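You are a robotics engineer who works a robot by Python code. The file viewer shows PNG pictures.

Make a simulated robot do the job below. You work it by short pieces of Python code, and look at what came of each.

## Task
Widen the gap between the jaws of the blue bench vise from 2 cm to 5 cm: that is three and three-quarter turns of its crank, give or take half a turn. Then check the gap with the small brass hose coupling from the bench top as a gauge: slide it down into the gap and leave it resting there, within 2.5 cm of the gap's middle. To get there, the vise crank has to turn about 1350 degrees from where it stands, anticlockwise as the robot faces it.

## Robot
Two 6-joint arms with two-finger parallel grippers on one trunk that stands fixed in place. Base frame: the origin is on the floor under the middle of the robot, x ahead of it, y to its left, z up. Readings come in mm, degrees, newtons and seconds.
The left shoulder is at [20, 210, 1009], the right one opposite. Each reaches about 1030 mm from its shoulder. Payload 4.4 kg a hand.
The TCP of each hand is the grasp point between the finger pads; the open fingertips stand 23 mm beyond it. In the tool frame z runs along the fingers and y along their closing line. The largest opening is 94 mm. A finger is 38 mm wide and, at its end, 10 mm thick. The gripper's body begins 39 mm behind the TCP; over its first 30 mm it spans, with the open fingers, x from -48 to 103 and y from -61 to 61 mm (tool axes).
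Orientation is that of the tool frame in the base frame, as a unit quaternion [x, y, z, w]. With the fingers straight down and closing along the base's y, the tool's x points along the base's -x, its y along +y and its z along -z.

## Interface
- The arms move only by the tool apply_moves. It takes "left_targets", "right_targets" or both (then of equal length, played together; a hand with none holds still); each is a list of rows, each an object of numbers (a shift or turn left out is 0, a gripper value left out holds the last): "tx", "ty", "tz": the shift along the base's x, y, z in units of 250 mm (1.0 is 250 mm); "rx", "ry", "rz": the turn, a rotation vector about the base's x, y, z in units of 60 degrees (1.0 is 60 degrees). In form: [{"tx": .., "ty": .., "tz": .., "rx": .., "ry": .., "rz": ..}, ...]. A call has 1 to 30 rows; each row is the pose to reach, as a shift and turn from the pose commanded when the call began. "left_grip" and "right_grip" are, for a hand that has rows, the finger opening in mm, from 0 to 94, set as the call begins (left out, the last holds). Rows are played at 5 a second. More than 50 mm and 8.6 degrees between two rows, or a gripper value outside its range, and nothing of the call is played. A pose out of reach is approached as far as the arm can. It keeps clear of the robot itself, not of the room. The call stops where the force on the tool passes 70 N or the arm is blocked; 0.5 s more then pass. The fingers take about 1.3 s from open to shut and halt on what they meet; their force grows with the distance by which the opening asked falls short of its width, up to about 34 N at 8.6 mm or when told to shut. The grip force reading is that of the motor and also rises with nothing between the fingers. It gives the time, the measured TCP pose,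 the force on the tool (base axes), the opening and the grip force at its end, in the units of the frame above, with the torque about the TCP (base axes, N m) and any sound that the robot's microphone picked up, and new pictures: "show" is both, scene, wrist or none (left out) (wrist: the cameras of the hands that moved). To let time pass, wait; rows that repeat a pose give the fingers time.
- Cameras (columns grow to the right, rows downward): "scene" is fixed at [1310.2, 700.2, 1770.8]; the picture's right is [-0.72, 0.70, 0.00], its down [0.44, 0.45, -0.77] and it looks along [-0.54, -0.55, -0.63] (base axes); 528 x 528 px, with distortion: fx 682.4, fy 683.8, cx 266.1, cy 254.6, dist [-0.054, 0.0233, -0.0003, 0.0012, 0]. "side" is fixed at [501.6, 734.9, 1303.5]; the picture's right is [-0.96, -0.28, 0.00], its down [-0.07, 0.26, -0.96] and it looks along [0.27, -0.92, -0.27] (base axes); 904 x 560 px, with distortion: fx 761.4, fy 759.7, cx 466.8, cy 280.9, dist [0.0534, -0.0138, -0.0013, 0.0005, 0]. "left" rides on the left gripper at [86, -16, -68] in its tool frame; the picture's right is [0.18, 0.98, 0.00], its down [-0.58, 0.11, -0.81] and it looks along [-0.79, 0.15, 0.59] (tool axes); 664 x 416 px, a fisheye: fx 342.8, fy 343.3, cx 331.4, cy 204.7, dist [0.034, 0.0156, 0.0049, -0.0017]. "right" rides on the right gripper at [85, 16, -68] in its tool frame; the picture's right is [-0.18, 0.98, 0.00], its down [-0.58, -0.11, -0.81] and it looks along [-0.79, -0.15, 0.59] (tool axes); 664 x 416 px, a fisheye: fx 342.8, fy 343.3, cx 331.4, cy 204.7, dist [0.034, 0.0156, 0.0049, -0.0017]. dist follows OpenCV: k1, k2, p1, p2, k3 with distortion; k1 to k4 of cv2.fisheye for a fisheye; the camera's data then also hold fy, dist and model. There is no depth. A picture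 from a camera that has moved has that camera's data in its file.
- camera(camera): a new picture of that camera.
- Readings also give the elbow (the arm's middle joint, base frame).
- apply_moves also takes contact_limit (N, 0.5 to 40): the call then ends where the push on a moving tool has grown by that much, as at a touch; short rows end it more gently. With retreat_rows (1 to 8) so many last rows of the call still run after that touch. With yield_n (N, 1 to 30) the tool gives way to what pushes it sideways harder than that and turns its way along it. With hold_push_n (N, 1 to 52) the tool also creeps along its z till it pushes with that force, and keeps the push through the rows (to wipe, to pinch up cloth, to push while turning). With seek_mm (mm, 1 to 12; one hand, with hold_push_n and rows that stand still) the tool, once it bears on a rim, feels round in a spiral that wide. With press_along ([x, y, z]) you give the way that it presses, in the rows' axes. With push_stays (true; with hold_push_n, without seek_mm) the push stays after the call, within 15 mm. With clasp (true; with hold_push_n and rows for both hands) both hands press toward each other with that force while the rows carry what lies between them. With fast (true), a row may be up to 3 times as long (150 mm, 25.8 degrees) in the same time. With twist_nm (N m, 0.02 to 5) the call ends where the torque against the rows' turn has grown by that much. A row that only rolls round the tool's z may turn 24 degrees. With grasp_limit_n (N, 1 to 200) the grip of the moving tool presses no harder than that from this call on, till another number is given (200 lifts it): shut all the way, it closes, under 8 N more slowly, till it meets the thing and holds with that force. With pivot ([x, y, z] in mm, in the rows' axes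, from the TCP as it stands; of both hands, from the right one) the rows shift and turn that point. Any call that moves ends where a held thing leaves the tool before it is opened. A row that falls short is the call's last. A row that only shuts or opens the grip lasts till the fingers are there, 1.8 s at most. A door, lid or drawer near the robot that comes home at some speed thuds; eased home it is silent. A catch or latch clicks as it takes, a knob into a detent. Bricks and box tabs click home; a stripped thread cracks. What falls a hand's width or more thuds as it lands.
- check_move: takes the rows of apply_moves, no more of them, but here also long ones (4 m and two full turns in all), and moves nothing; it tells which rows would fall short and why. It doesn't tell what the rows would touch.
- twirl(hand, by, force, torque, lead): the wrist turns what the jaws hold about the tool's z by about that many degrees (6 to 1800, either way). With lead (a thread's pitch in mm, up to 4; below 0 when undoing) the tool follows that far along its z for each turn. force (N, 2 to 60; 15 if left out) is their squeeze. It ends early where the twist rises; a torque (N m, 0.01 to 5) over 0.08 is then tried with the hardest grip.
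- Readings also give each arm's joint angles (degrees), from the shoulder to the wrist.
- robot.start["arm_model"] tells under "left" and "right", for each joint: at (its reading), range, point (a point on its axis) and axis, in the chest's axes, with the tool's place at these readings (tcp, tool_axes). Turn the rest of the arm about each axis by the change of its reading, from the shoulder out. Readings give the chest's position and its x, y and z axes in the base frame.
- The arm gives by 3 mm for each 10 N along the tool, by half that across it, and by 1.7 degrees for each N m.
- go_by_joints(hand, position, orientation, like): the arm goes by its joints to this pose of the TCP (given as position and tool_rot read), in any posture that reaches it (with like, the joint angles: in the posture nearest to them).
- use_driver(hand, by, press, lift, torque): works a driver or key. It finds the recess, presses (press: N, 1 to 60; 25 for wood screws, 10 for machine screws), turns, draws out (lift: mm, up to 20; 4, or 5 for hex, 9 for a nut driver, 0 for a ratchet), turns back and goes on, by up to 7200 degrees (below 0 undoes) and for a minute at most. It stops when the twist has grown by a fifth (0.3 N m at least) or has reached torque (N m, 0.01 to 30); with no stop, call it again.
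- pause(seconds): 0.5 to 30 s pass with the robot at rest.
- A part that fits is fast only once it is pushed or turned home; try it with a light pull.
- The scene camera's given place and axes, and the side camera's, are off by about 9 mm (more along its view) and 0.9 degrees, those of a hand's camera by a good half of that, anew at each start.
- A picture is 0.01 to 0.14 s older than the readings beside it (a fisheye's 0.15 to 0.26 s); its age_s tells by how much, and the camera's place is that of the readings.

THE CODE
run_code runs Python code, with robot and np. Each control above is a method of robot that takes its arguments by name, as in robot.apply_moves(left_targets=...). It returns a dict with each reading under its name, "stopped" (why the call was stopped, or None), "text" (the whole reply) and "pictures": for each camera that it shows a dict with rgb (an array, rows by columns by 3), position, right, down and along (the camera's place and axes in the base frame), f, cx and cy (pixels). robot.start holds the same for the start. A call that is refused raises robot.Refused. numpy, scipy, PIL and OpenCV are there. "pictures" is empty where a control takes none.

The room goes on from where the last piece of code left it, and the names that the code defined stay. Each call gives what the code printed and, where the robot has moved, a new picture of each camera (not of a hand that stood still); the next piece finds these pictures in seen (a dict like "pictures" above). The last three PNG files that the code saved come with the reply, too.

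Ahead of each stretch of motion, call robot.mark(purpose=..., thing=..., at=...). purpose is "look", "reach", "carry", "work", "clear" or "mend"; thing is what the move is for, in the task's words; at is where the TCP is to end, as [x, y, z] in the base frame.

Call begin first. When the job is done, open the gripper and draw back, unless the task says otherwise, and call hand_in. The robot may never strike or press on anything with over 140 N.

Request:
begin()

```text
The code runs in /workdir/runs/start0.
t: 0.0
left_position: [552.7, 276.7, 1205.9]
left_tool_rot: [0.0, 1.0, 0.001, 0.001]
left_ft_force: [0.2, 0.3, -0.4]
left_wrist_torque: [-0.02, -0.01, 0.04]
left_grip_width: 93.8
left_grip_force: 0.2
left_joint angles: [-14.1, 15.2, 0.0, 94.8, -20.0, 75.9, 20.1]
left_elbow: [178.5, 323.0, 1436.7]
right_position: [563.3, -221.7, 1217.6]
right_tool_rot: [0.0, 1.0, 0.0, 0.0]
right_ft_force: [0.4, 0.5, 0.3]
right_wrist_torque: [0.0, -0.02, 0.02]
right_grip_width: 94.1
right_grip_force: 0.1
right_joint angles: [-19.4, 17.8, 0.0, 92.2, -19.3, 77.7, 24.8]
right_elbow: [192.6, -300.8, 1435.5]
chest position: [0.5, -0.1, 1008.5]
chest axes: [[1.0, 0.0, 0.0], [0.0, 1.0, 0.0], [0.0, 0.0, 1.0]]
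at 0 s; pictures: scene, right, left, side
```

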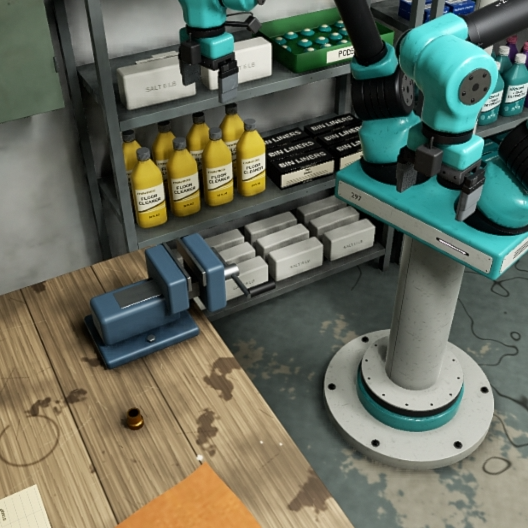

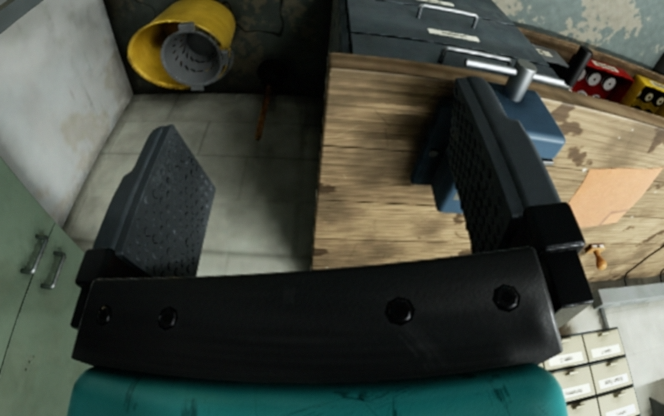

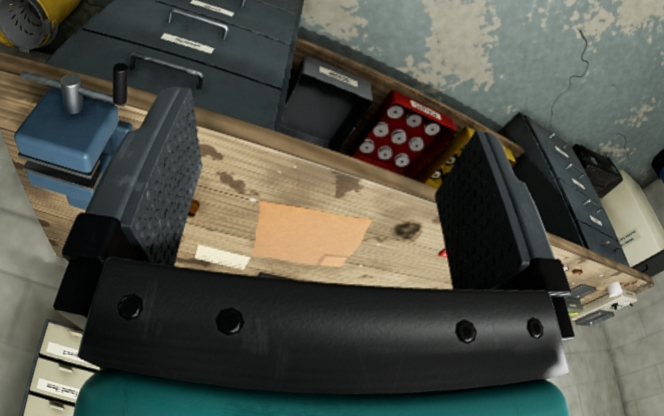

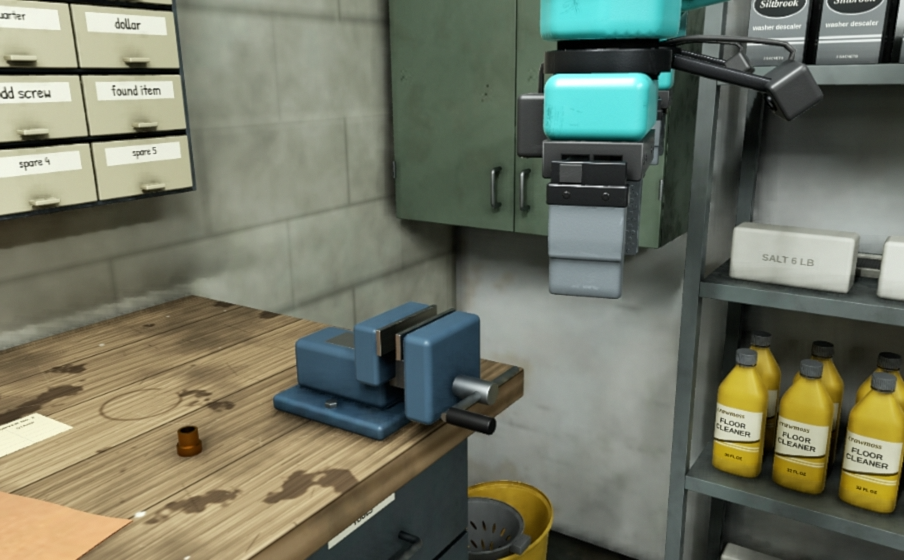

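```python
import cv2, json
from PIL import Image
from scipy.spatial.transform import Rotation as Rot
S=robot.start
print(S.keys())
for k,v in S['pictures'].items():
    print(k,{a:(b if a!='rgb' else b.shape) for a,b in v.items()})
print(json.dumps(S['arm_model'],default=lambda o:o.tolist()))
P0=S['pictures']
def crop(p,x0,y0,x1,y1,s,name,grid=True):
    im=p['rgb'] if isinstance(p,dict) else p
    c=cv2.resize(np.ascontiguousarray(im[y0:y1,x0:x1]),None,fx=s,fy=s,interpolation=cv2.INTER_CUBIC)
    if grid:
        st=10 if s>=5 else 20
        for x in range((x0//st+1)*st,x1,st):
            X=int((x-x0+.5)*s); cv2.line(c,(X,0),(X,8),(255,255,0),1); cv2.putText(c,str(x),(X-12,20),0,0.35,(255,255,0),1)
        for y in range((y0//st+1)*st,y1,st):
            Y=int((y-y0+.5)*s); cv2.line(c,(0,Y),(8,Y),(255,255,0),1); cv2.putText(c,str(y),(10,Y+4),0,0.35,(255,255,0),1)
    Image.fromarray(c).save(name)
crop(P0['side'],330,280,540,460,5,'a.png')
crop(P0['scene'],120,215,290,345,6,'b.png')
crop(P0['left'],0,50,170,220,6,'c.png')
```

```text
dict_keys(['stopped', 'text', 't', 'left_position', 'left_tool_rot', 'left_ft_force', 'left_wrist_torque', 'left_grip_width', 'left_grip_force', 'left_joint angles', 'left_elbow', 'right_position', 'right_tool_rot', 'right_ft_force', 'right_wrist_torque', 'right_grip_width', 'right_grip_force', 'right_joint angles', 'right_elbow', 'chest position', 'chest axes', 'pictures', 'arm_model'])
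scene {'position': array([1310.2,  700.2, 1770.8]), 'right': array([-0.7161,  0.698 ,  0.    ]), 'down': array([ 0.442 ,  0.4535, -0.7739]), 'along': array([-0.5402, -0.5542, -0.6332]), 'f': 682.4, 'cx': 266.1, 'cy': 254.6, 'fy': 683.8, 'dist': array([-0.054 ,  0.0233, -0.0003,  0.0012,  0.    ]), 'model': 'radial', 'age_s': 0.029, 'rgb': (528, 528, 3)}
right {'position': array([ 478.4, -206.7, 1285.4]), 'right': array([ 1.838e-01,  9.829e-01, -5.000e-04]), 'down': array([ 0.5822, -0.1084,  0.8057]), 'along': array([ 0.7919, -0.1484, -0.5923]), 'f': 342.8, 'cx': 331.4, 'cy': 204.7, 'fy': 343.3, 'dist': array([ 0.034 ,  0.0156,  0.0049, -0.0017]), 'model': 'fisheye', 'age_s': 0.23, 'rgb': (416, 664, 3)}
left {'position': array([ 468.2,  260.4, 1274.2]), 'right': array([-0.1845,  0.9828,  0.0012]), 'down': array([0.5812, 0.1081, 0.8065]), 'along': array([ 0.7926,  0.1495, -0.5912]), 'f': 342.8, 'cx': 331.4, 'cy': 204.7, 'fy': 343.3, 'dist': array([ 0.034 ,  0.0156,  0.0049, -0.0017]), 'model': 'fisheye', 'age_s': 0.249, 'rgb': (416, 664, 3)}
side {'position': array([ 501.6,  734.9, 1303.5]), 'right': array([-0.9605, -0.2784,  0.    ]), 'down': array([-0.075 ,  0.2588, -0.963 ]), 'along': array([ 0.2681, -0.9249, -0.2695]), 'f': 761.4, 'cx': 466.8, 'cy': 280.9, 'fy': 759.7, 'dist': array([ 0.0534, -0.0138, -0.0013,  0.0005,  0.    ]), 'model': 'radial', 'age_s': 0.03, 'rgb': (560, 904, 3)}
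{"left": {"at": [-14.14, 15.25, 0.0, 94.78, -20.05, 75.93, 20.08], "range": [[-129.0, 129.0], [-84.0, 118.0], [0.0, 0.0], [2.0, 147.0], [-164.0, 164.0], [-115.0, 115.0], [-172.0, 172.0]], "point": [[20.0, 148.4, -167.7], [20.0, 209.6, 0.0], [55.8, 247.6, 130.2], [177.6, 323.3, 427.3], [299.2, 293.8, 435.8], [553.0, 276.3, 374.6], [553.0, 276.3, 304.6]], "axis": [[0.0, 0.3429, 0.9394], [0.2443, 0.9109, -0.3325], [0.0, 0.0, 0.0], [0.2443, 0.9109, -0.3325], [-0.911, 0.3331, 0.2431], [0.3434, 0.9392, 0.0], [-0.0001, 0.0, 1.0]], "slides": [false, false, false, false, false, false, false], "tcp": [553.0, 276.3, 197.6], "tool_axes": [[-1.0, 0.0001, -0.0001], [0.0001, 1.0, 0.0], [0.0001, 0.0, -1.0]]}, "right": {"at": [-19.39, 17.76, 0.0, 92.17, -19.33, 77.69, 24.81], "range": [[-129.0, 129.0], [-84.0, 118.0], [0.0, 0.0], [2.0, 147.0], [-164.0, 164.0], [-115.0, 115.0], [-172.0, 172.0]], "point": [[20.0, -148.4, -167.7], [20.0, -209.6, 0.0], [60.4, -242.1, 130.4], [191.4, -301.4, 427.2], [309.7, -261.6, 439.8], [562.7, -222.5, 386.1], [562.7, -222.5, 316.1]], "axis": [[0.0, 0.3429, -0.9394], [-0.332, 0.8861, 0.3235], [0.0, 0.0, 0.0], [-0.332, 0.8861, 0.3235], [0.8868, 0.41, -0.2132], [-0.4197, 0.9077, 0.0], [0.0, 0.0, -1.0]], "slides": [false, false, false, false, false, false, false], "tcp": [562.7, -222.5, 209.1], "tool_axes": [[-1.0, -0.0001, 0.0], [-0.0001, 1.0, 0.0], [0.0, 0.0, -1.0]]}}
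at 0 s; pictures: a.png, b.png, c.png
```

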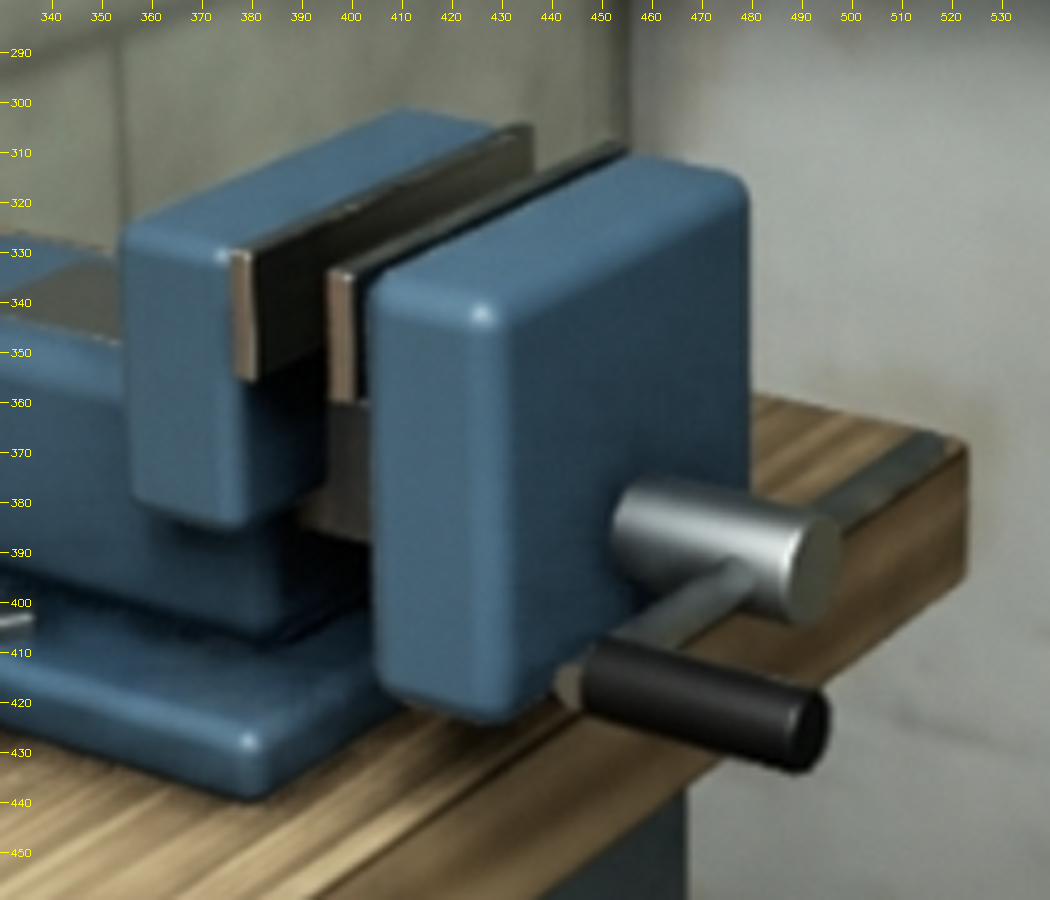

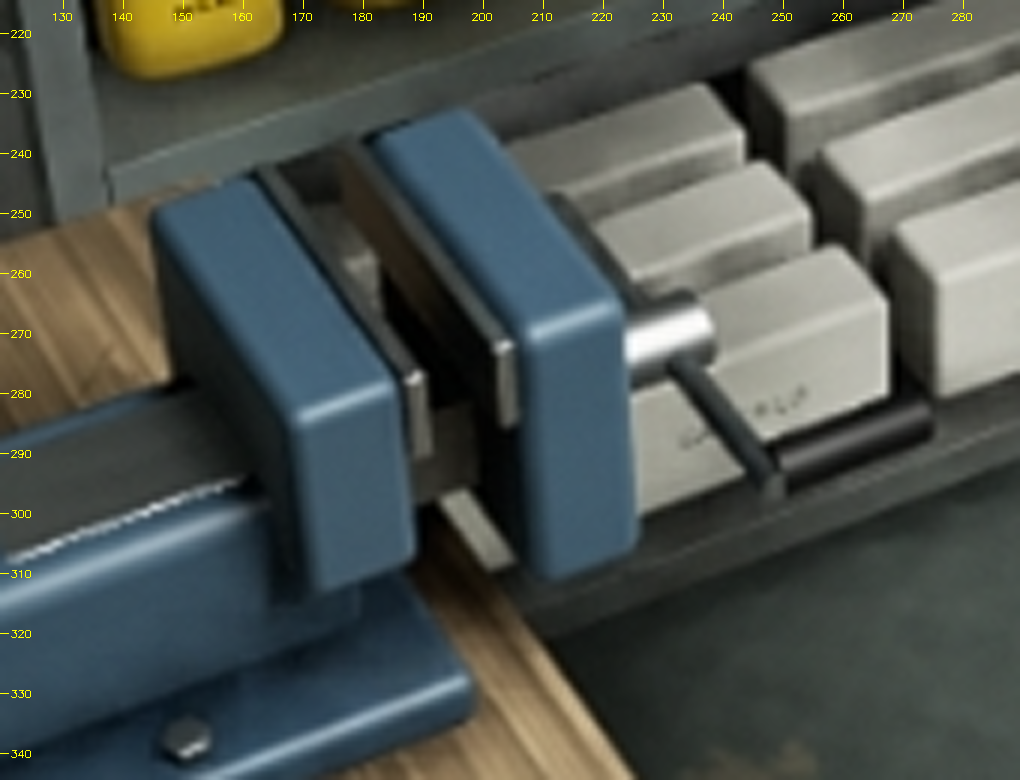

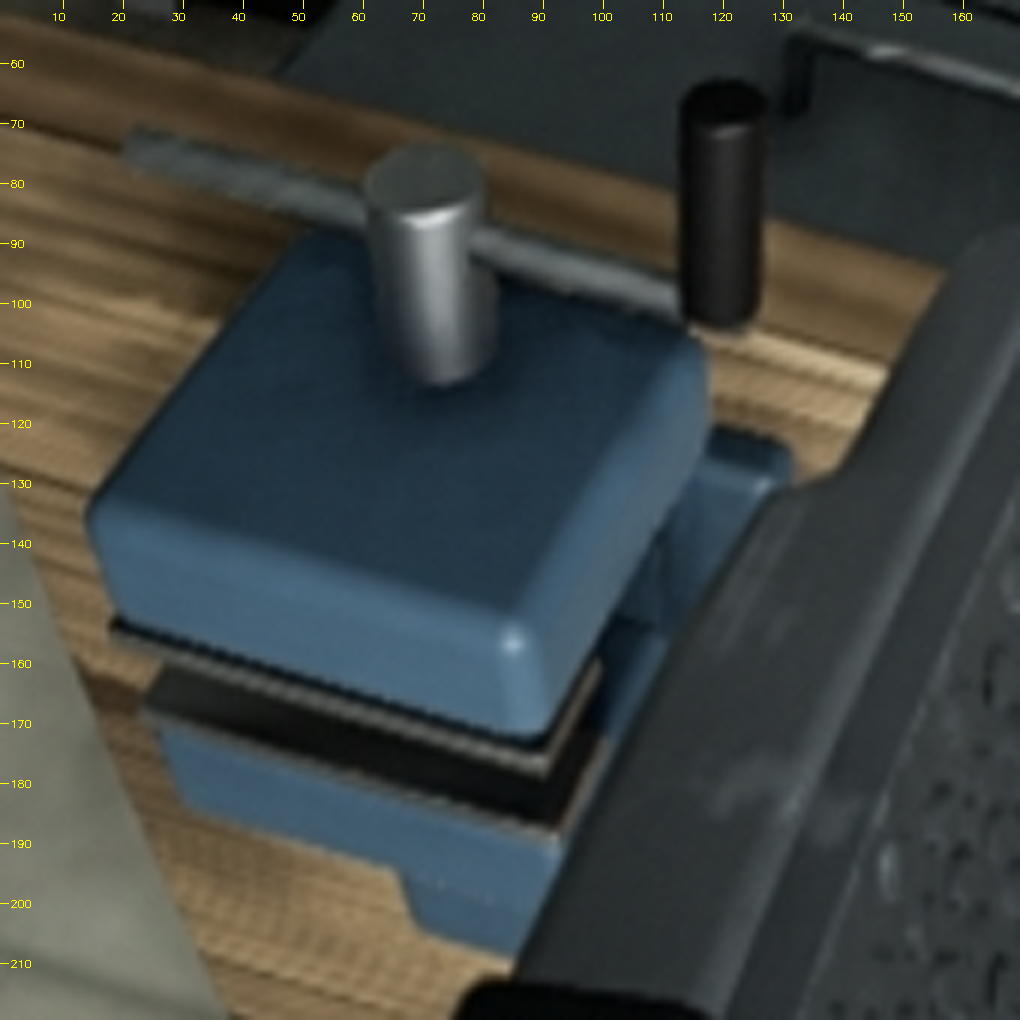

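```python
crop(P0['right'],450,30,620,180,6,'a.png')
crop(P0['side'],160,410,220,470,14,'b.png')
crop(P0['scene'],110,395,160,445,16,'c.png')
```

```text
at 0 s; pictures: a.png, b.png, c.png
```

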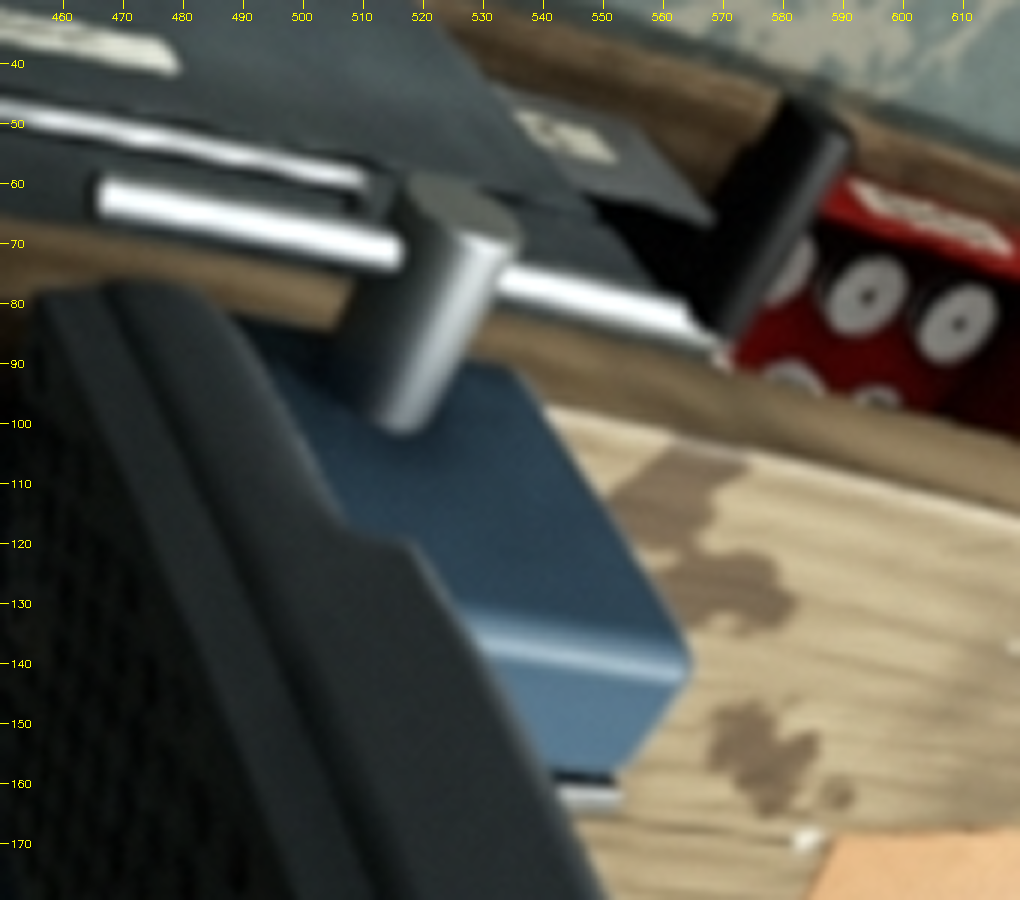

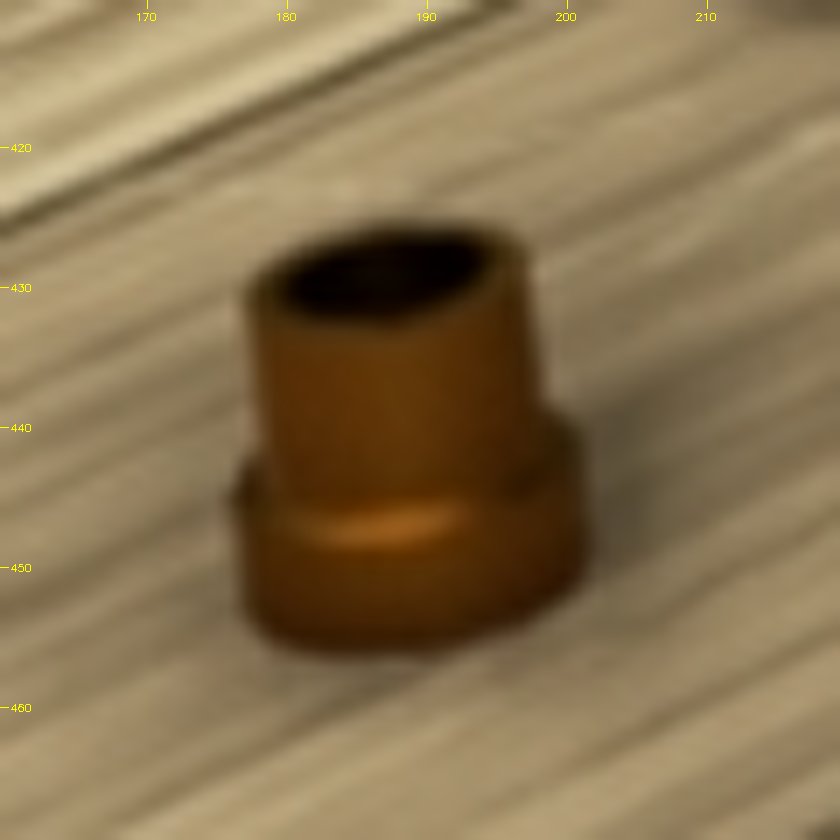

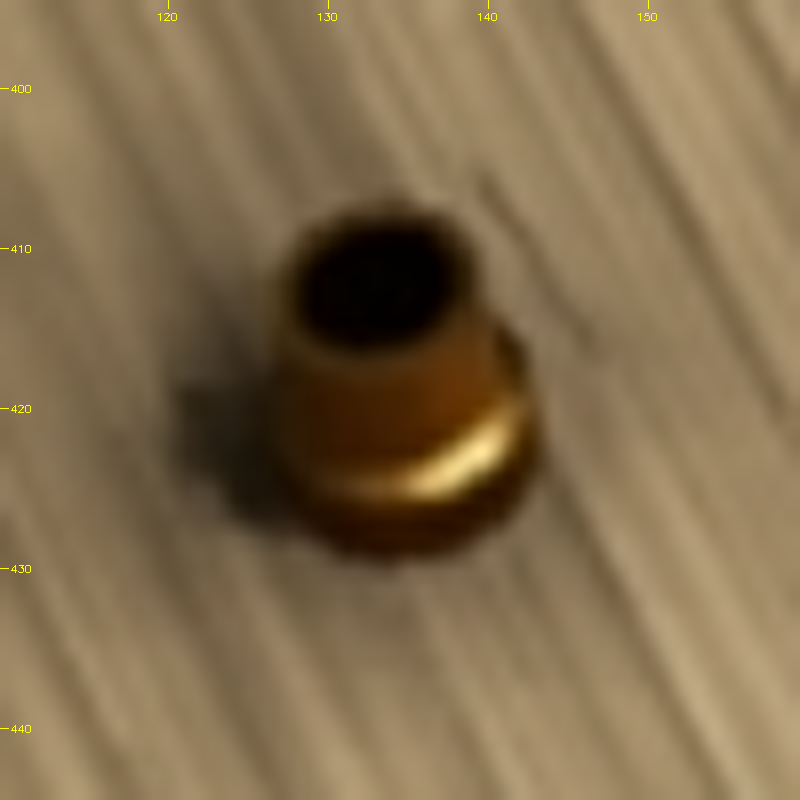

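```python
from scipy.optimize import least_squares
np.set_printoptions(precision=2,suppress=True,linewidth=160)
def KM(p): return np.array([[p['f'],0,p['cx']],[0,p['fy'],p['cy']],[0,0,1.]])
def RM(p):
    M=np.array([p['right'],p['down'],p['along']]).T
    u,s,vt=np.linalg.svd(M); return u@vt
def ray(p,uv):
    uv=np.array(uv,float).reshape(1,1,2)
    if p['model']=='fisheye': n=cv2.fisheye.undistortPoints(uv,KM(p),np.array(p['dist'],float))
    else: n=cv2.undistortPoints(uv,KM(p),np.array(p['dist'],float))
    d=RM(p)@np.r_[n.ravel(),1]; return np.array(p['position'],float),d/np.linalg.norm(d)
def proj(p,X):
    X=np.atleast_2d(np.array(X,float)); c=(X-p['position'])@RM(p)
    if p['model']=='fisheye':
        r=np.hypot(c[:,0],c[:,1]); th=np.arctan2(r,c[:,2]); k=p['dist']
        td=th*(1+k[0]*th**2+k[1]*th**4+k[2]*th**6+k[3]*th**8)
        return np.c_[p['f']*td*c[:,0]/r+p['cx'],p['fy']*td*c[:,1]/r+p['cy']]
    return cv2.projectPoints(c.reshape(-1,1,3),np.zeros(3),np.zeros(3),KM(p),np.array(p['dist'],float))[0].reshape(-1,2)
def tri(obs):
    A=np.zeros((3,3));b=np.zeros(3)
    for p,uv in obs:
        o,d=ray(p,uv);M=np.eye(3)-np.outer(d,d);A+=M;b+=M@o
    X=np.linalg.solve(A,b)
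    res=[np.linalg.norm(np.cross(X-ray(p,uv)[0],ray(p,uv)[1])) for p,uv in obs]
    return X,np.array(res)
def onz(p,uv,z,ax=2):
    o,d=ray(p,uv); return o+d*(z-o[ax])/d[ax]
F={
 'hub':{'side':(493,393),'left':(70.3,79),'right':(526.5,64.3)},
 'htip':{'side':(491.5,425.5),'left':(120.2,66.5),'right':(586,49)},
 'hbase':{'side':(449,414),'scene':(248.5,292),'left':(119.5,100),'right':(568,83.5)},
 'barend':{'side':(515,368.5),'scene':(213,249),'left':(21.5,74),'right':(466,62)},
 'mj_near':{'side':(395.3,334),'scene':(202.3,272),'left':(90,178.5),'right':(552.5,164)},
 'mj_far':{'side':(452,307.3),'scene':(176,238),'left':(18.5,156)},
 'fj_near':{'side':(379.7,330),'scene':(190.3,276.7),'left':(92,187.5)},
 'fj_far':{'side':(436.3,304.7),'scene':(164.5,242),'left':(23,166.5)},
 'coup':{'side':(187.1,429.2),'scene':(133,412.2)},
}
for k,o in F.items(): print(k,*tri([(P0[c],uv) for c,uv in o.items()]))
crop(P0['left'],170,180,220,230,16,'a.png')
crop(P0['side'],500,130,700,310,5,'b.png')
crop(P0['scene'],390,130,500,230,9,'c.png')
```

```text
hub [692.87 -18.06 957.77] [2.99 4.35 1.74]
htip [673.94  58.57 957.58] [2.02 3.73 1.92]
hbase [719.78  47.14 961.44] [2.67 4.56 4.03 3.31]
barend [682.99 -91.97 960.22] [1.95 3.56 5.1  3.45]
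mj_near [ 790.44   13.25 1030.02] [2.31 3.59 4.17 3.26]
mj_far [ 761.35  -89.05 1030.97] [3.05 1.71 2.73]
fj_near [ 810.63   10.16 1031.76] [2.54 2.1  1.62]
fj_far [ 782.73  -94.36 1030.67] [2.98 1.81 2.72]
coup [1001.97   92.38  925.85] [1.4 1.4]
at 0 s; pictures: a.png, b.png, c.png
```

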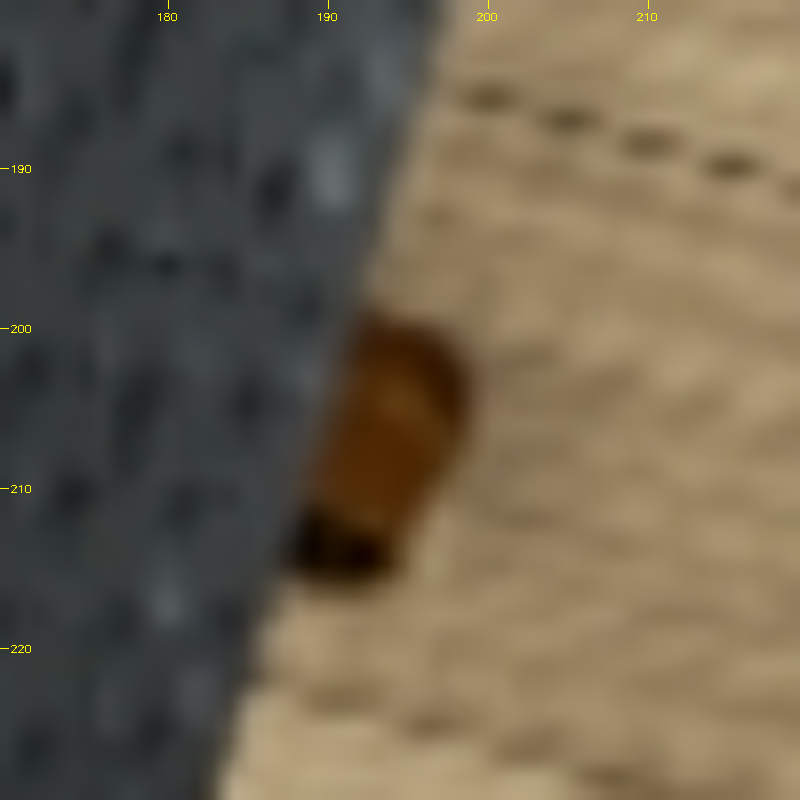

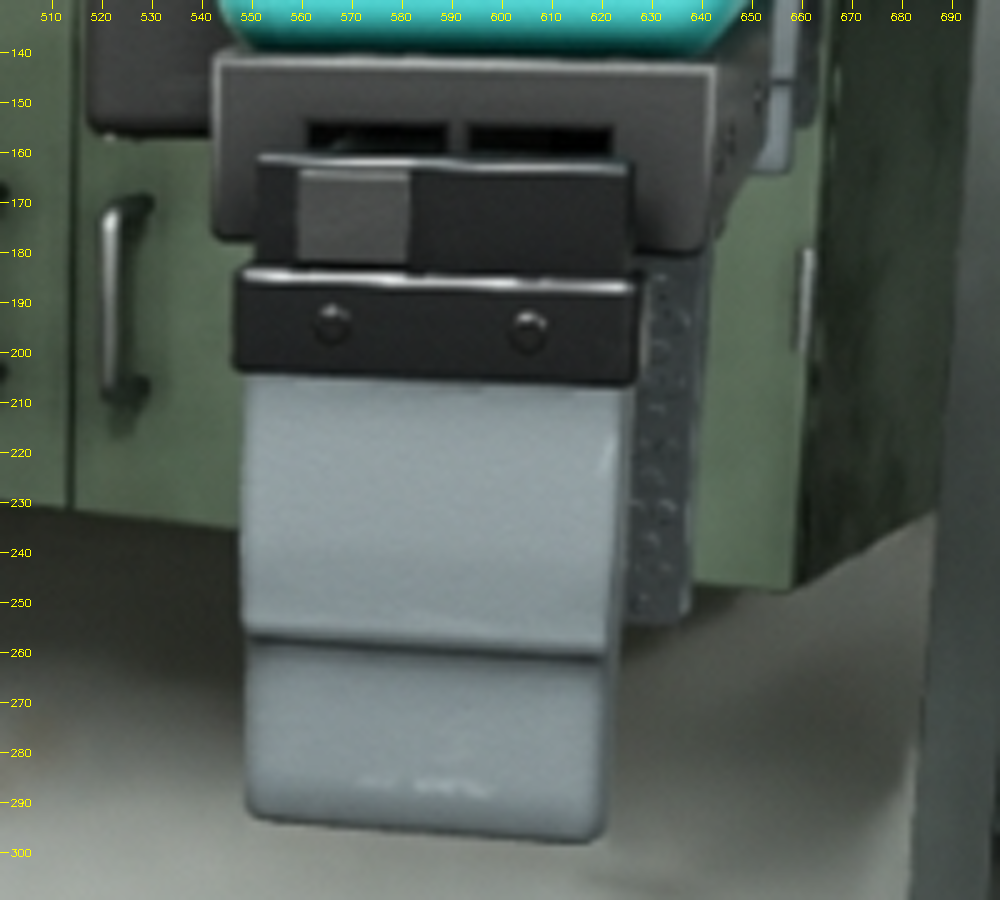

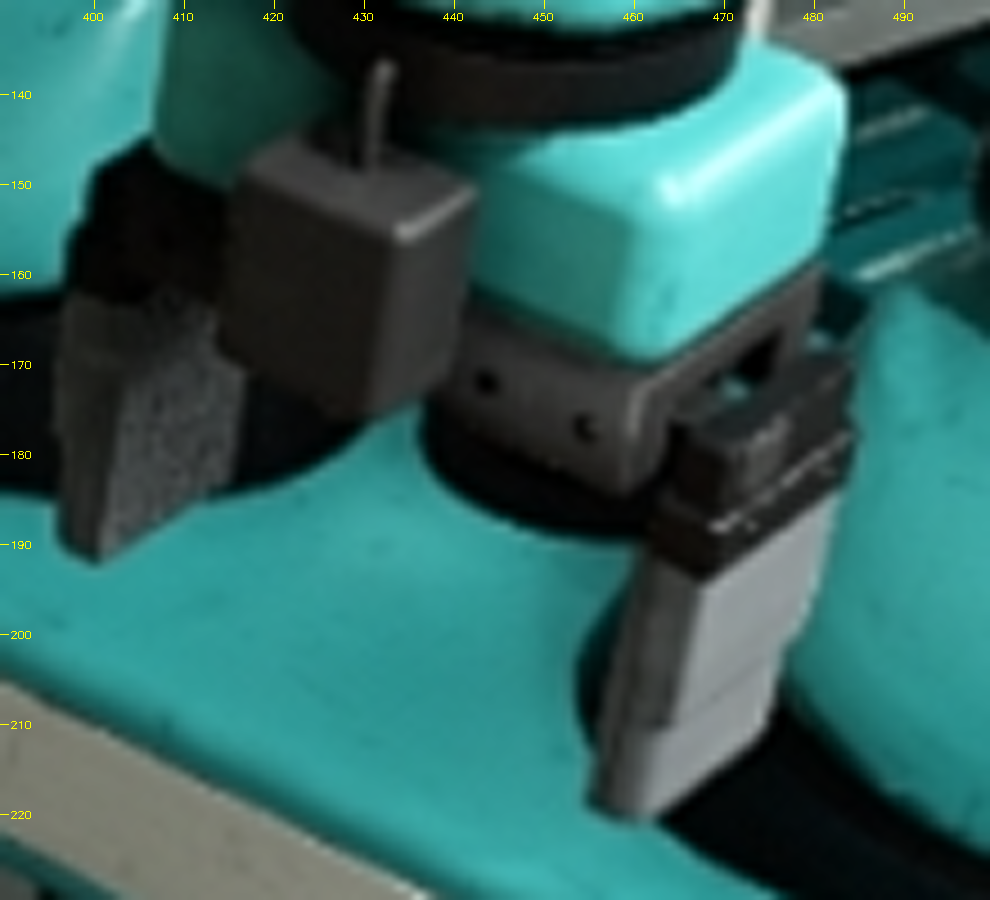

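```python
def avgpic(c,n=4):
    ps=[robot.camera(camera=c)['pictures'][c] for i in range(n)]
    p=dict(ps[-1]); p['rgb']=np.mean([q['rgb'].astype(float) for q in ps],0).round().astype(np.uint8); return p
A0={c:avgpic(c) for c in ['scene','side','left','right']}
crop(A0['scene'],0,230,360,528,3,'a.png')
crop(A0['side'],0,280,540,560,2,'b.png')
crop(A0['left'],150,120,450,300,4,'c.png')
print(robot.camera(camera='side')['text'])
```

```text
taken
at 0 s; pictures: a.png, b.png, c.png
```

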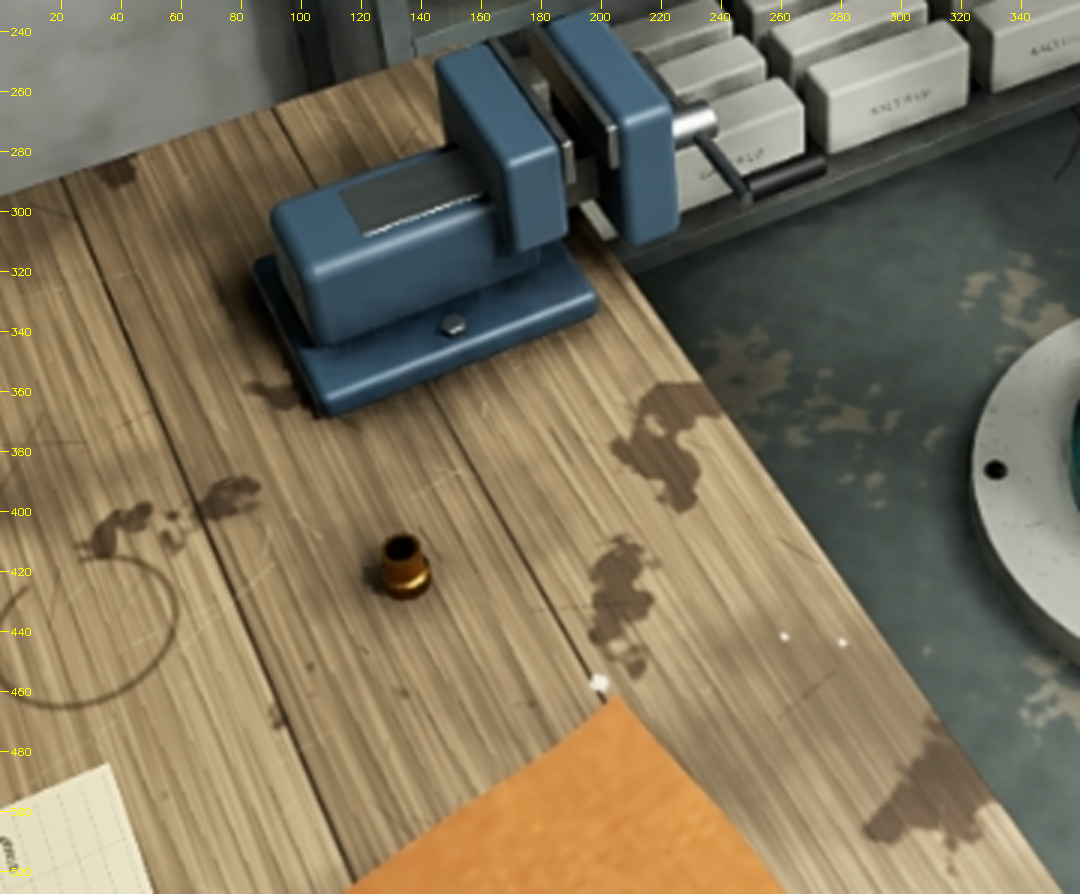

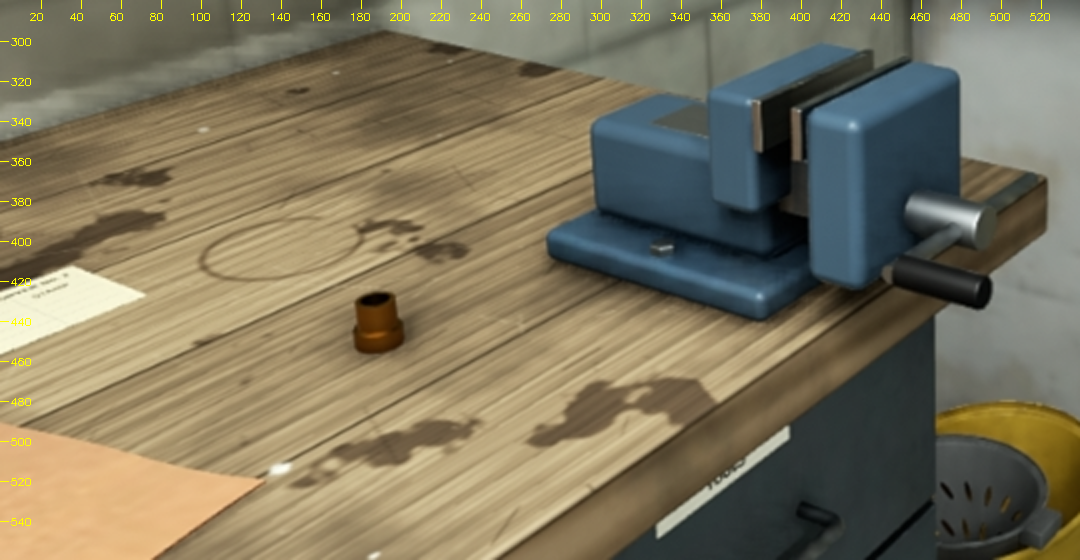

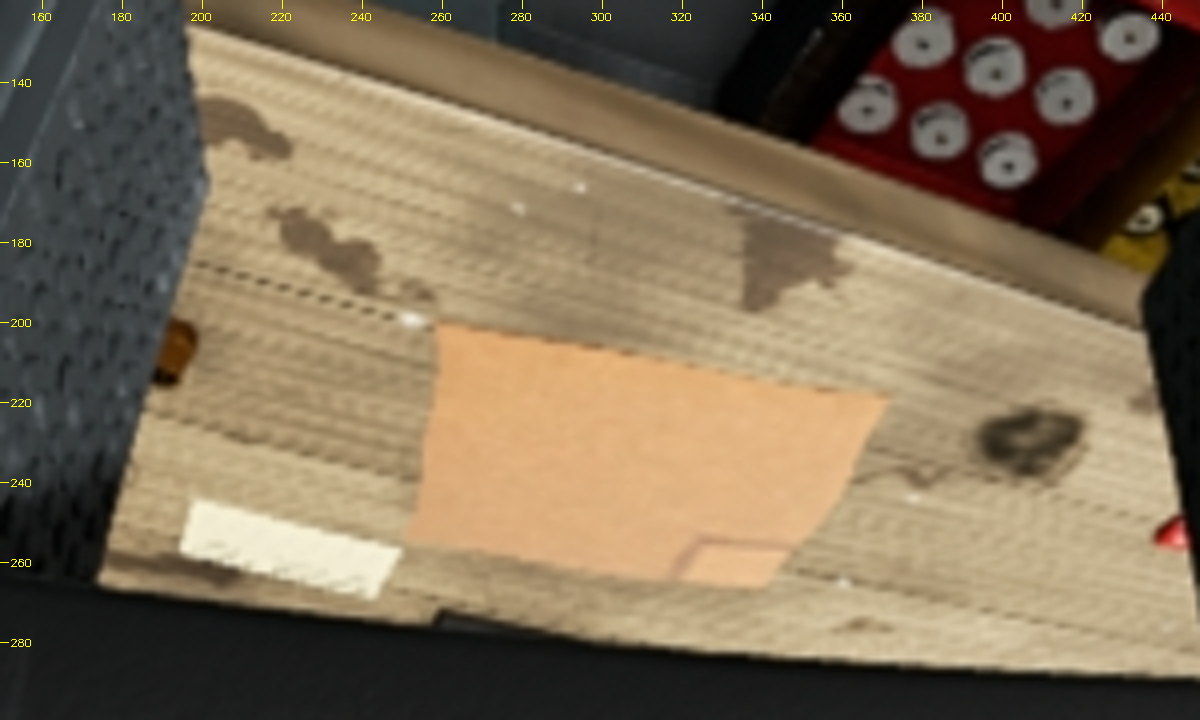

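```python
crop(A0['right'],290,20,664,280,3,'a.png')
crop(A0['scene'],165,30,265,120,10,'b.png')
def Tq(r,h): return np.array(r[h+'_position'],float),Rot.from_quat(r[h+'_tool_rot']).as_matrix()
for h in ['left','right']:
    p,R=Tq(S,h)
    for c in ['scene','side']:
        for t in [(19,57,23),(-19,57,23),(19,-47,23),(-19,-47,23)]:
            print(h,c,t,proj(A0[c],p+R@np.array(t)))
crop(A0['left'],0,0,664,416,2,'c.png',False)
```

```text
left scene (19, 57, 23) [[471.28 217.32]]
left scene (-19, 57, 23) [[456.74 228.21]]
left scene (19, -47, 23) [[413.38 188.85]]
left scene (-19, -47, 23) [[398.43 198.57]]
left side (19, 57, 23) [[616.43 299.01]]
left side (-19, 57, 23) [[546.74 293.31]]
left side (19, -47, 23) [[631.67 255.54]]
left side (-19, -47, 23) [[574.53 251.81]]
right scene (19, 57, 23) [[236.26 100.21]]
right scene (-19, 57, 23) [[220.8 106.9]]
right scene (19, -47, 23) [[200.11  82.72]]
right scene (-19, -47, 23) [[184.79  88.84]]
right side (19, 57, 23) [[650.4 166.1]]
right side (-19, 57, 23) [[616.51 165.1 ]]
right side (19, -47, 23) [[655.12 156.23]]
right side (-19, -47, 23) [[624.48 155.44]]
at 0 s; pictures: a.png, b.png, c.png
```

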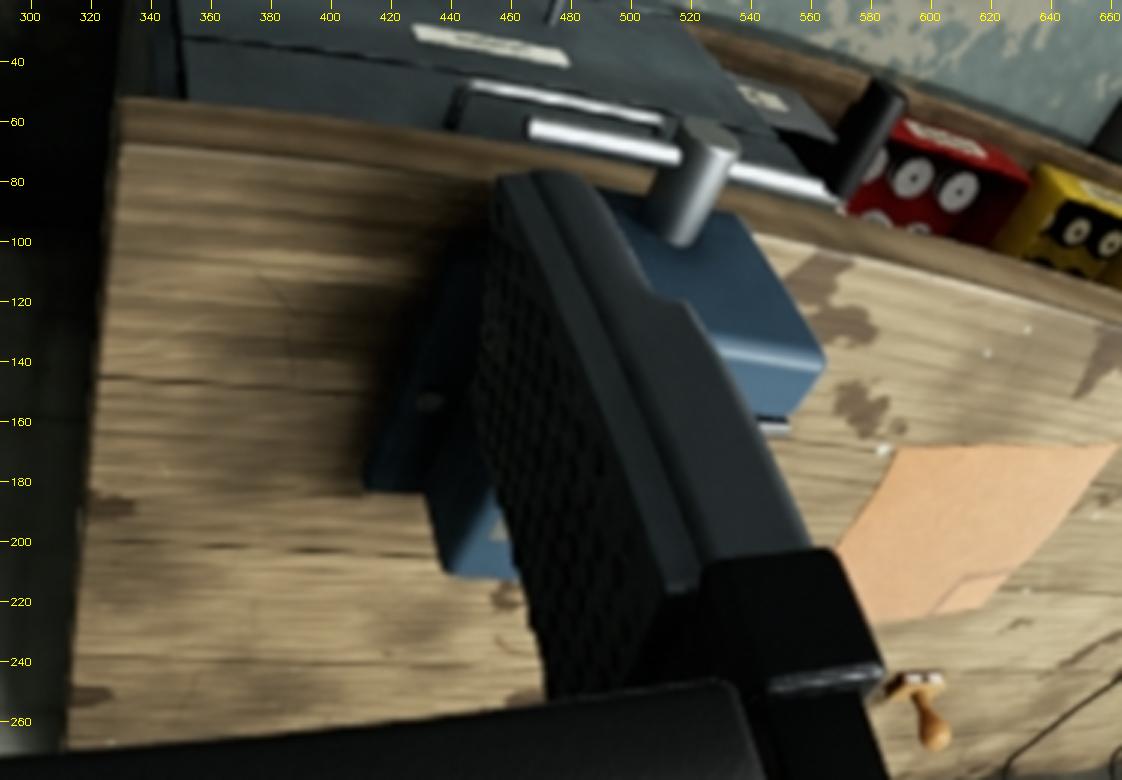

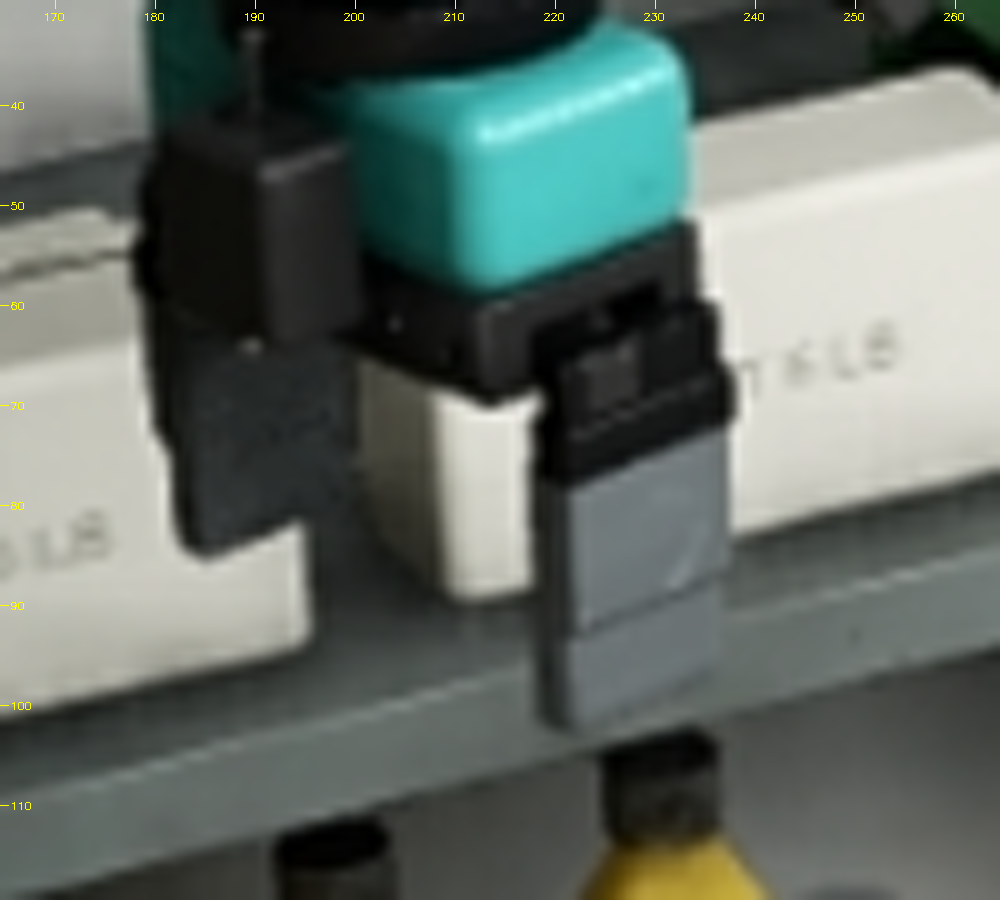

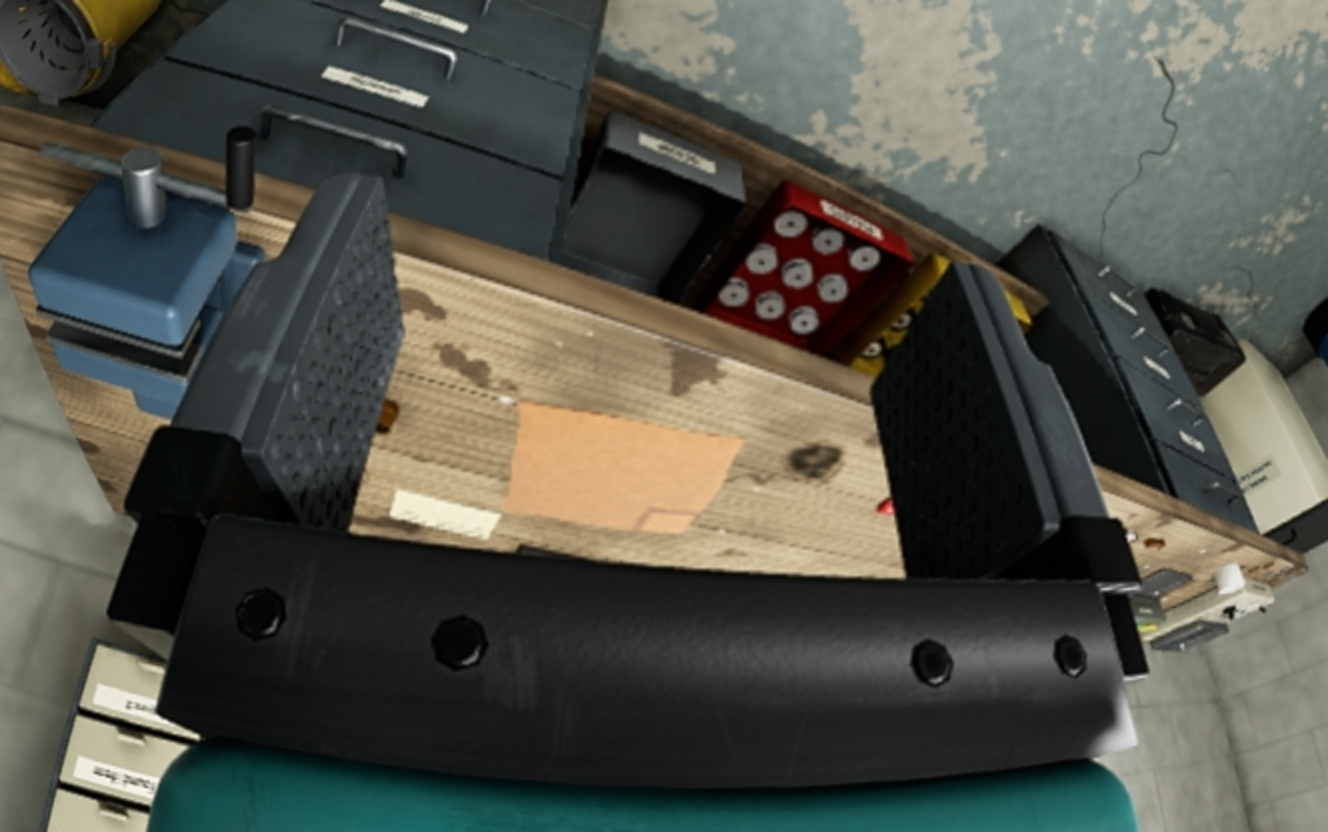

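```python
CAMS=['scene','side','left','right']
def corr(p,d):
    q=dict(p); R=RM(p); q['position']=np.array(p['position'])+R@d[:3]
    R2=R@Rot.from_rotvec(np.radians(d[3:6])).as_matrix()
    q['right'],q['down'],q['along']=R2.T; return q
OBS=[] # (name, cam, pic, uv, sigma)
def add(name,pics,sig=0.7,**kw):
    for c,uv in kw.items(): OBS.append((name,c,pics[c],np.array(uv,float),sig))
add('b_s1',A0,0.5,scene=(199.3,457.2),side=(139.7,513.7),left=(252.2,199.5),right=(583.8,169.5))
add('b_s2',A0,0.5,scene=(261.1,441.6),side=(186.5,557.2),left=(279,171.5),right=(618.7,137.3))
add('b_s3',A0,0.5,scene=(280.4,443.8),left=(294.6,166.4),right=(632.2,129.3))
add('b_o1',A0,scene=(205,461.3),side=(132,519),left=(258.7,200),right=(589.3,168.7))
add('b_o2',A0,left=(371.5,218.7),right=(662.5,167.5))
add('b_w1',A0,scene=(35.7,483.8),side=(73,427),left=(197.5,244))
add('b_w2',A0,side=(36.5,412),left=(194,257.5))
add('b_c',A0,side=(523,367.5),right=(330,67.5))
add('p_cb',A0,side=(523,394),right=(330,52))
add('p_bolt',A0,scene=(150.8,337.3),side=(330.5,402))
add('p_l1',A0,1,right=(428.5,27.5),left=(163.7,32.7)); add('p_l2',A0,1,right=(479.5,41.7),left=(210.3,53.2))
add('p_coup',A0,0.5,side=(187.1,429.2),scene=(133,412.2)); add('p_coup',A0,1.5,left=(189.5,213.7))
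for k in ['hub','htip','mj_near','mj_far','fj_near','fj_far']: add(k,A0,0.8,**F[k])
add('hbase',A0,2,**F['hbase']); add('barend',A0,1.5,**F['barend'])
add('htip',A0,1.2,scene=(273,284.2))
FIX={}
def addf(r,h,t,pics,sig=1.5,**kw):
    p,R=Tq(r,h); n='f%d'%len(FIX); FIX[n]=p+R@np.array(t,float); add(n,pics,sig,**kw)
addf(S,'left',(19,57,23),A0,side=(620.5,298.3),scene=(475,211.5))
addf(S,'left',(-19,57,23),A0,side=(548.8,293.5),scene=(461,222))
addf(S,'left',(19,-47,23),A0,side=(637.5,254.5),scene=(415,183.5))
addf(S,'left',(-19,-47,23),A0,scene=(401,192.5))
addf(S,'right',(19,57,23),A0,side=(657.5,164),scene=(236.7,96))
addf(S,'right',(-19,57,23),A0,scene=(222,103))
addf(S,'right',(-19,-47,23),A0,scene=(185,85.7))
V0=dict(x=693,y=-18,z=958,yaw=-14.5,r=70,phi=0,tip=-38,bar=10,hb=8,be=70,mj=85,gap=20,hw=53,jt=72,zb=897)
def vframe(v):
    y=np.radians(v['yaw']); return np.array([v['x'],v['y'],v['z']]),np.array([[np.cos(y),np.sin(y),0],[-np.sin(y),np.cos(y),0],[0,0,1]]).T
def vpts(v):
    O,R=vframe(v); c,s=np.cos(np.radians(v['phi'])),np.sin(np.radians(v['phi']))
    L={'hub':(0,0,0),'htip':(v['tip'],v['r']*c,v['r']*s),'hbase':(v['hb'],v['r']*c,v['r']*s),'barend':(v['bar'],-v['be']*c,-v['be']*s),
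       'mj_near':(v['mj'],v['hw'],v['jt']),'mj_far':(v['mj'],-v['hw'],v['jt']),'fj_near':(v['mj']+v['gap'],v['hw'],v['jt']),'fj_far':(v['mj']+v['gap'],-v['hw'],v['jt'])}
    return {k:O+R@np.array(x) for k,x in L.items()}
def BA(verbose=True):
    names=sorted({o[0] for o in OBS if o[0][:2] in('b_','p_')})
    x0=[0.]*24+list(V0.values())
    for n in names:
        ob=[(o[2],o[3]) for o in OBS if o[0]==n]
        x0+=list(tri(ob)[0][:2 if n[0]=='b' else 3])
    def unpack(x):
        D={c:x[6*i:6*i+6] for i,c in enumerate(CAMS)}; v=dict(zip(V0,x[24:24+len(V0)])); i=24+len(V0); X=vpts(v); X.update(FIX)
        for n in names:
            if n[0]=='b': X[n]=np.r_[x[i:i+2],v['zb']]; i+=2
            else: X[n]=x[i:i+3]; i+=3
        return D,v,X
    def res(x):
        D,v,X=unpack(x); r=[]; cache={}
        for n,c,p,uv,s in OBS:
            if id(p) not in cache: cache[id(p)]=corr(p,D[c])
            r+=list((proj(cache[id(p)],X[n])[0]-uv)/s)
        for c in CAMS:
            k=1 if c in('scene','side') else .55
            r+=list(D[c]/(k*np.array([5,5,8,.55,.55,.55])))
        return np.array(r)
    sol=least_squares(res,np.array(x0),loss='soft_l1',f_scale=2)
    D,v,X=unpack(sol.x); sd=np.sqrt(np.diag(np.linalg.pinv(sol.jac.T@sol.jac)))
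    if verbose:
        for c in CAMS: print(c,D[c])
        print({k:(round(v[k],1),round(sd[24+i],1)) for i,k in enumerate(v)})
        rr=res(sol.x); print('rms',rr.std())
        for i,o in enumerate(OBS):
            if np.abs(rr[2*i:2*i+2]).max()>1.8: print(o[0],o[1],rr[2*i:2*i+2]*o[4])
    return D,v,X
D,V,X=BA(); print(X['p_coup'],X['htip'])
```

```text
scene [-1.97  3.31  2.18 -0.15 -0.15  0.59]
side [ 3.19  1.02  7.58  0.09 -0.52  0.07]
left [-0.28 -0.68  2.05  0.26 -0.25 -0.05]
right [ 3.1   1.6   4.32 -0.08  0.1   0.03]
{'x': (np.float64(695.0), np.float64(1.3)), 'y': (np.float64(-17.4), np.float64(1.7)), 'z': (np.float64(959.0), np.float64(1.4)), 'yaw': (np.float64(-15.1), np.float64(0.4)), 'r': (np.float64(68.4), np.float64(1.0)), 'phi': (np.float64(-0.2), np.float64(0.6)), 'tip': (np.float64(-38.0), np.float64(0.9)), 'bar': (np.float64(12.2), np.float64(1.4)), 'hb': (np.float64(11.9), np.float64(1.6)), 'be': (np.float64(74.6), np.float64(1.5)), 'mj': (np.float64(88.0), np.float64(1.0)), 'gap': (np.float64(21.9), np.float64(0.8)), 'hw': (np.float64(54.4), np.float64(0.5)), 'jt': (np.float64(69.1), np.float64(0.7)), 'zb': (np.float64(898.1), np.float64(1.7))}
rms 0.43524800553584186
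b_o1 side [-0.04  1.34]
[1008.51   89.25  924.29] [676.11  58.57 958.67]
at 0 s; pictures: none, as the robot has not moved
```

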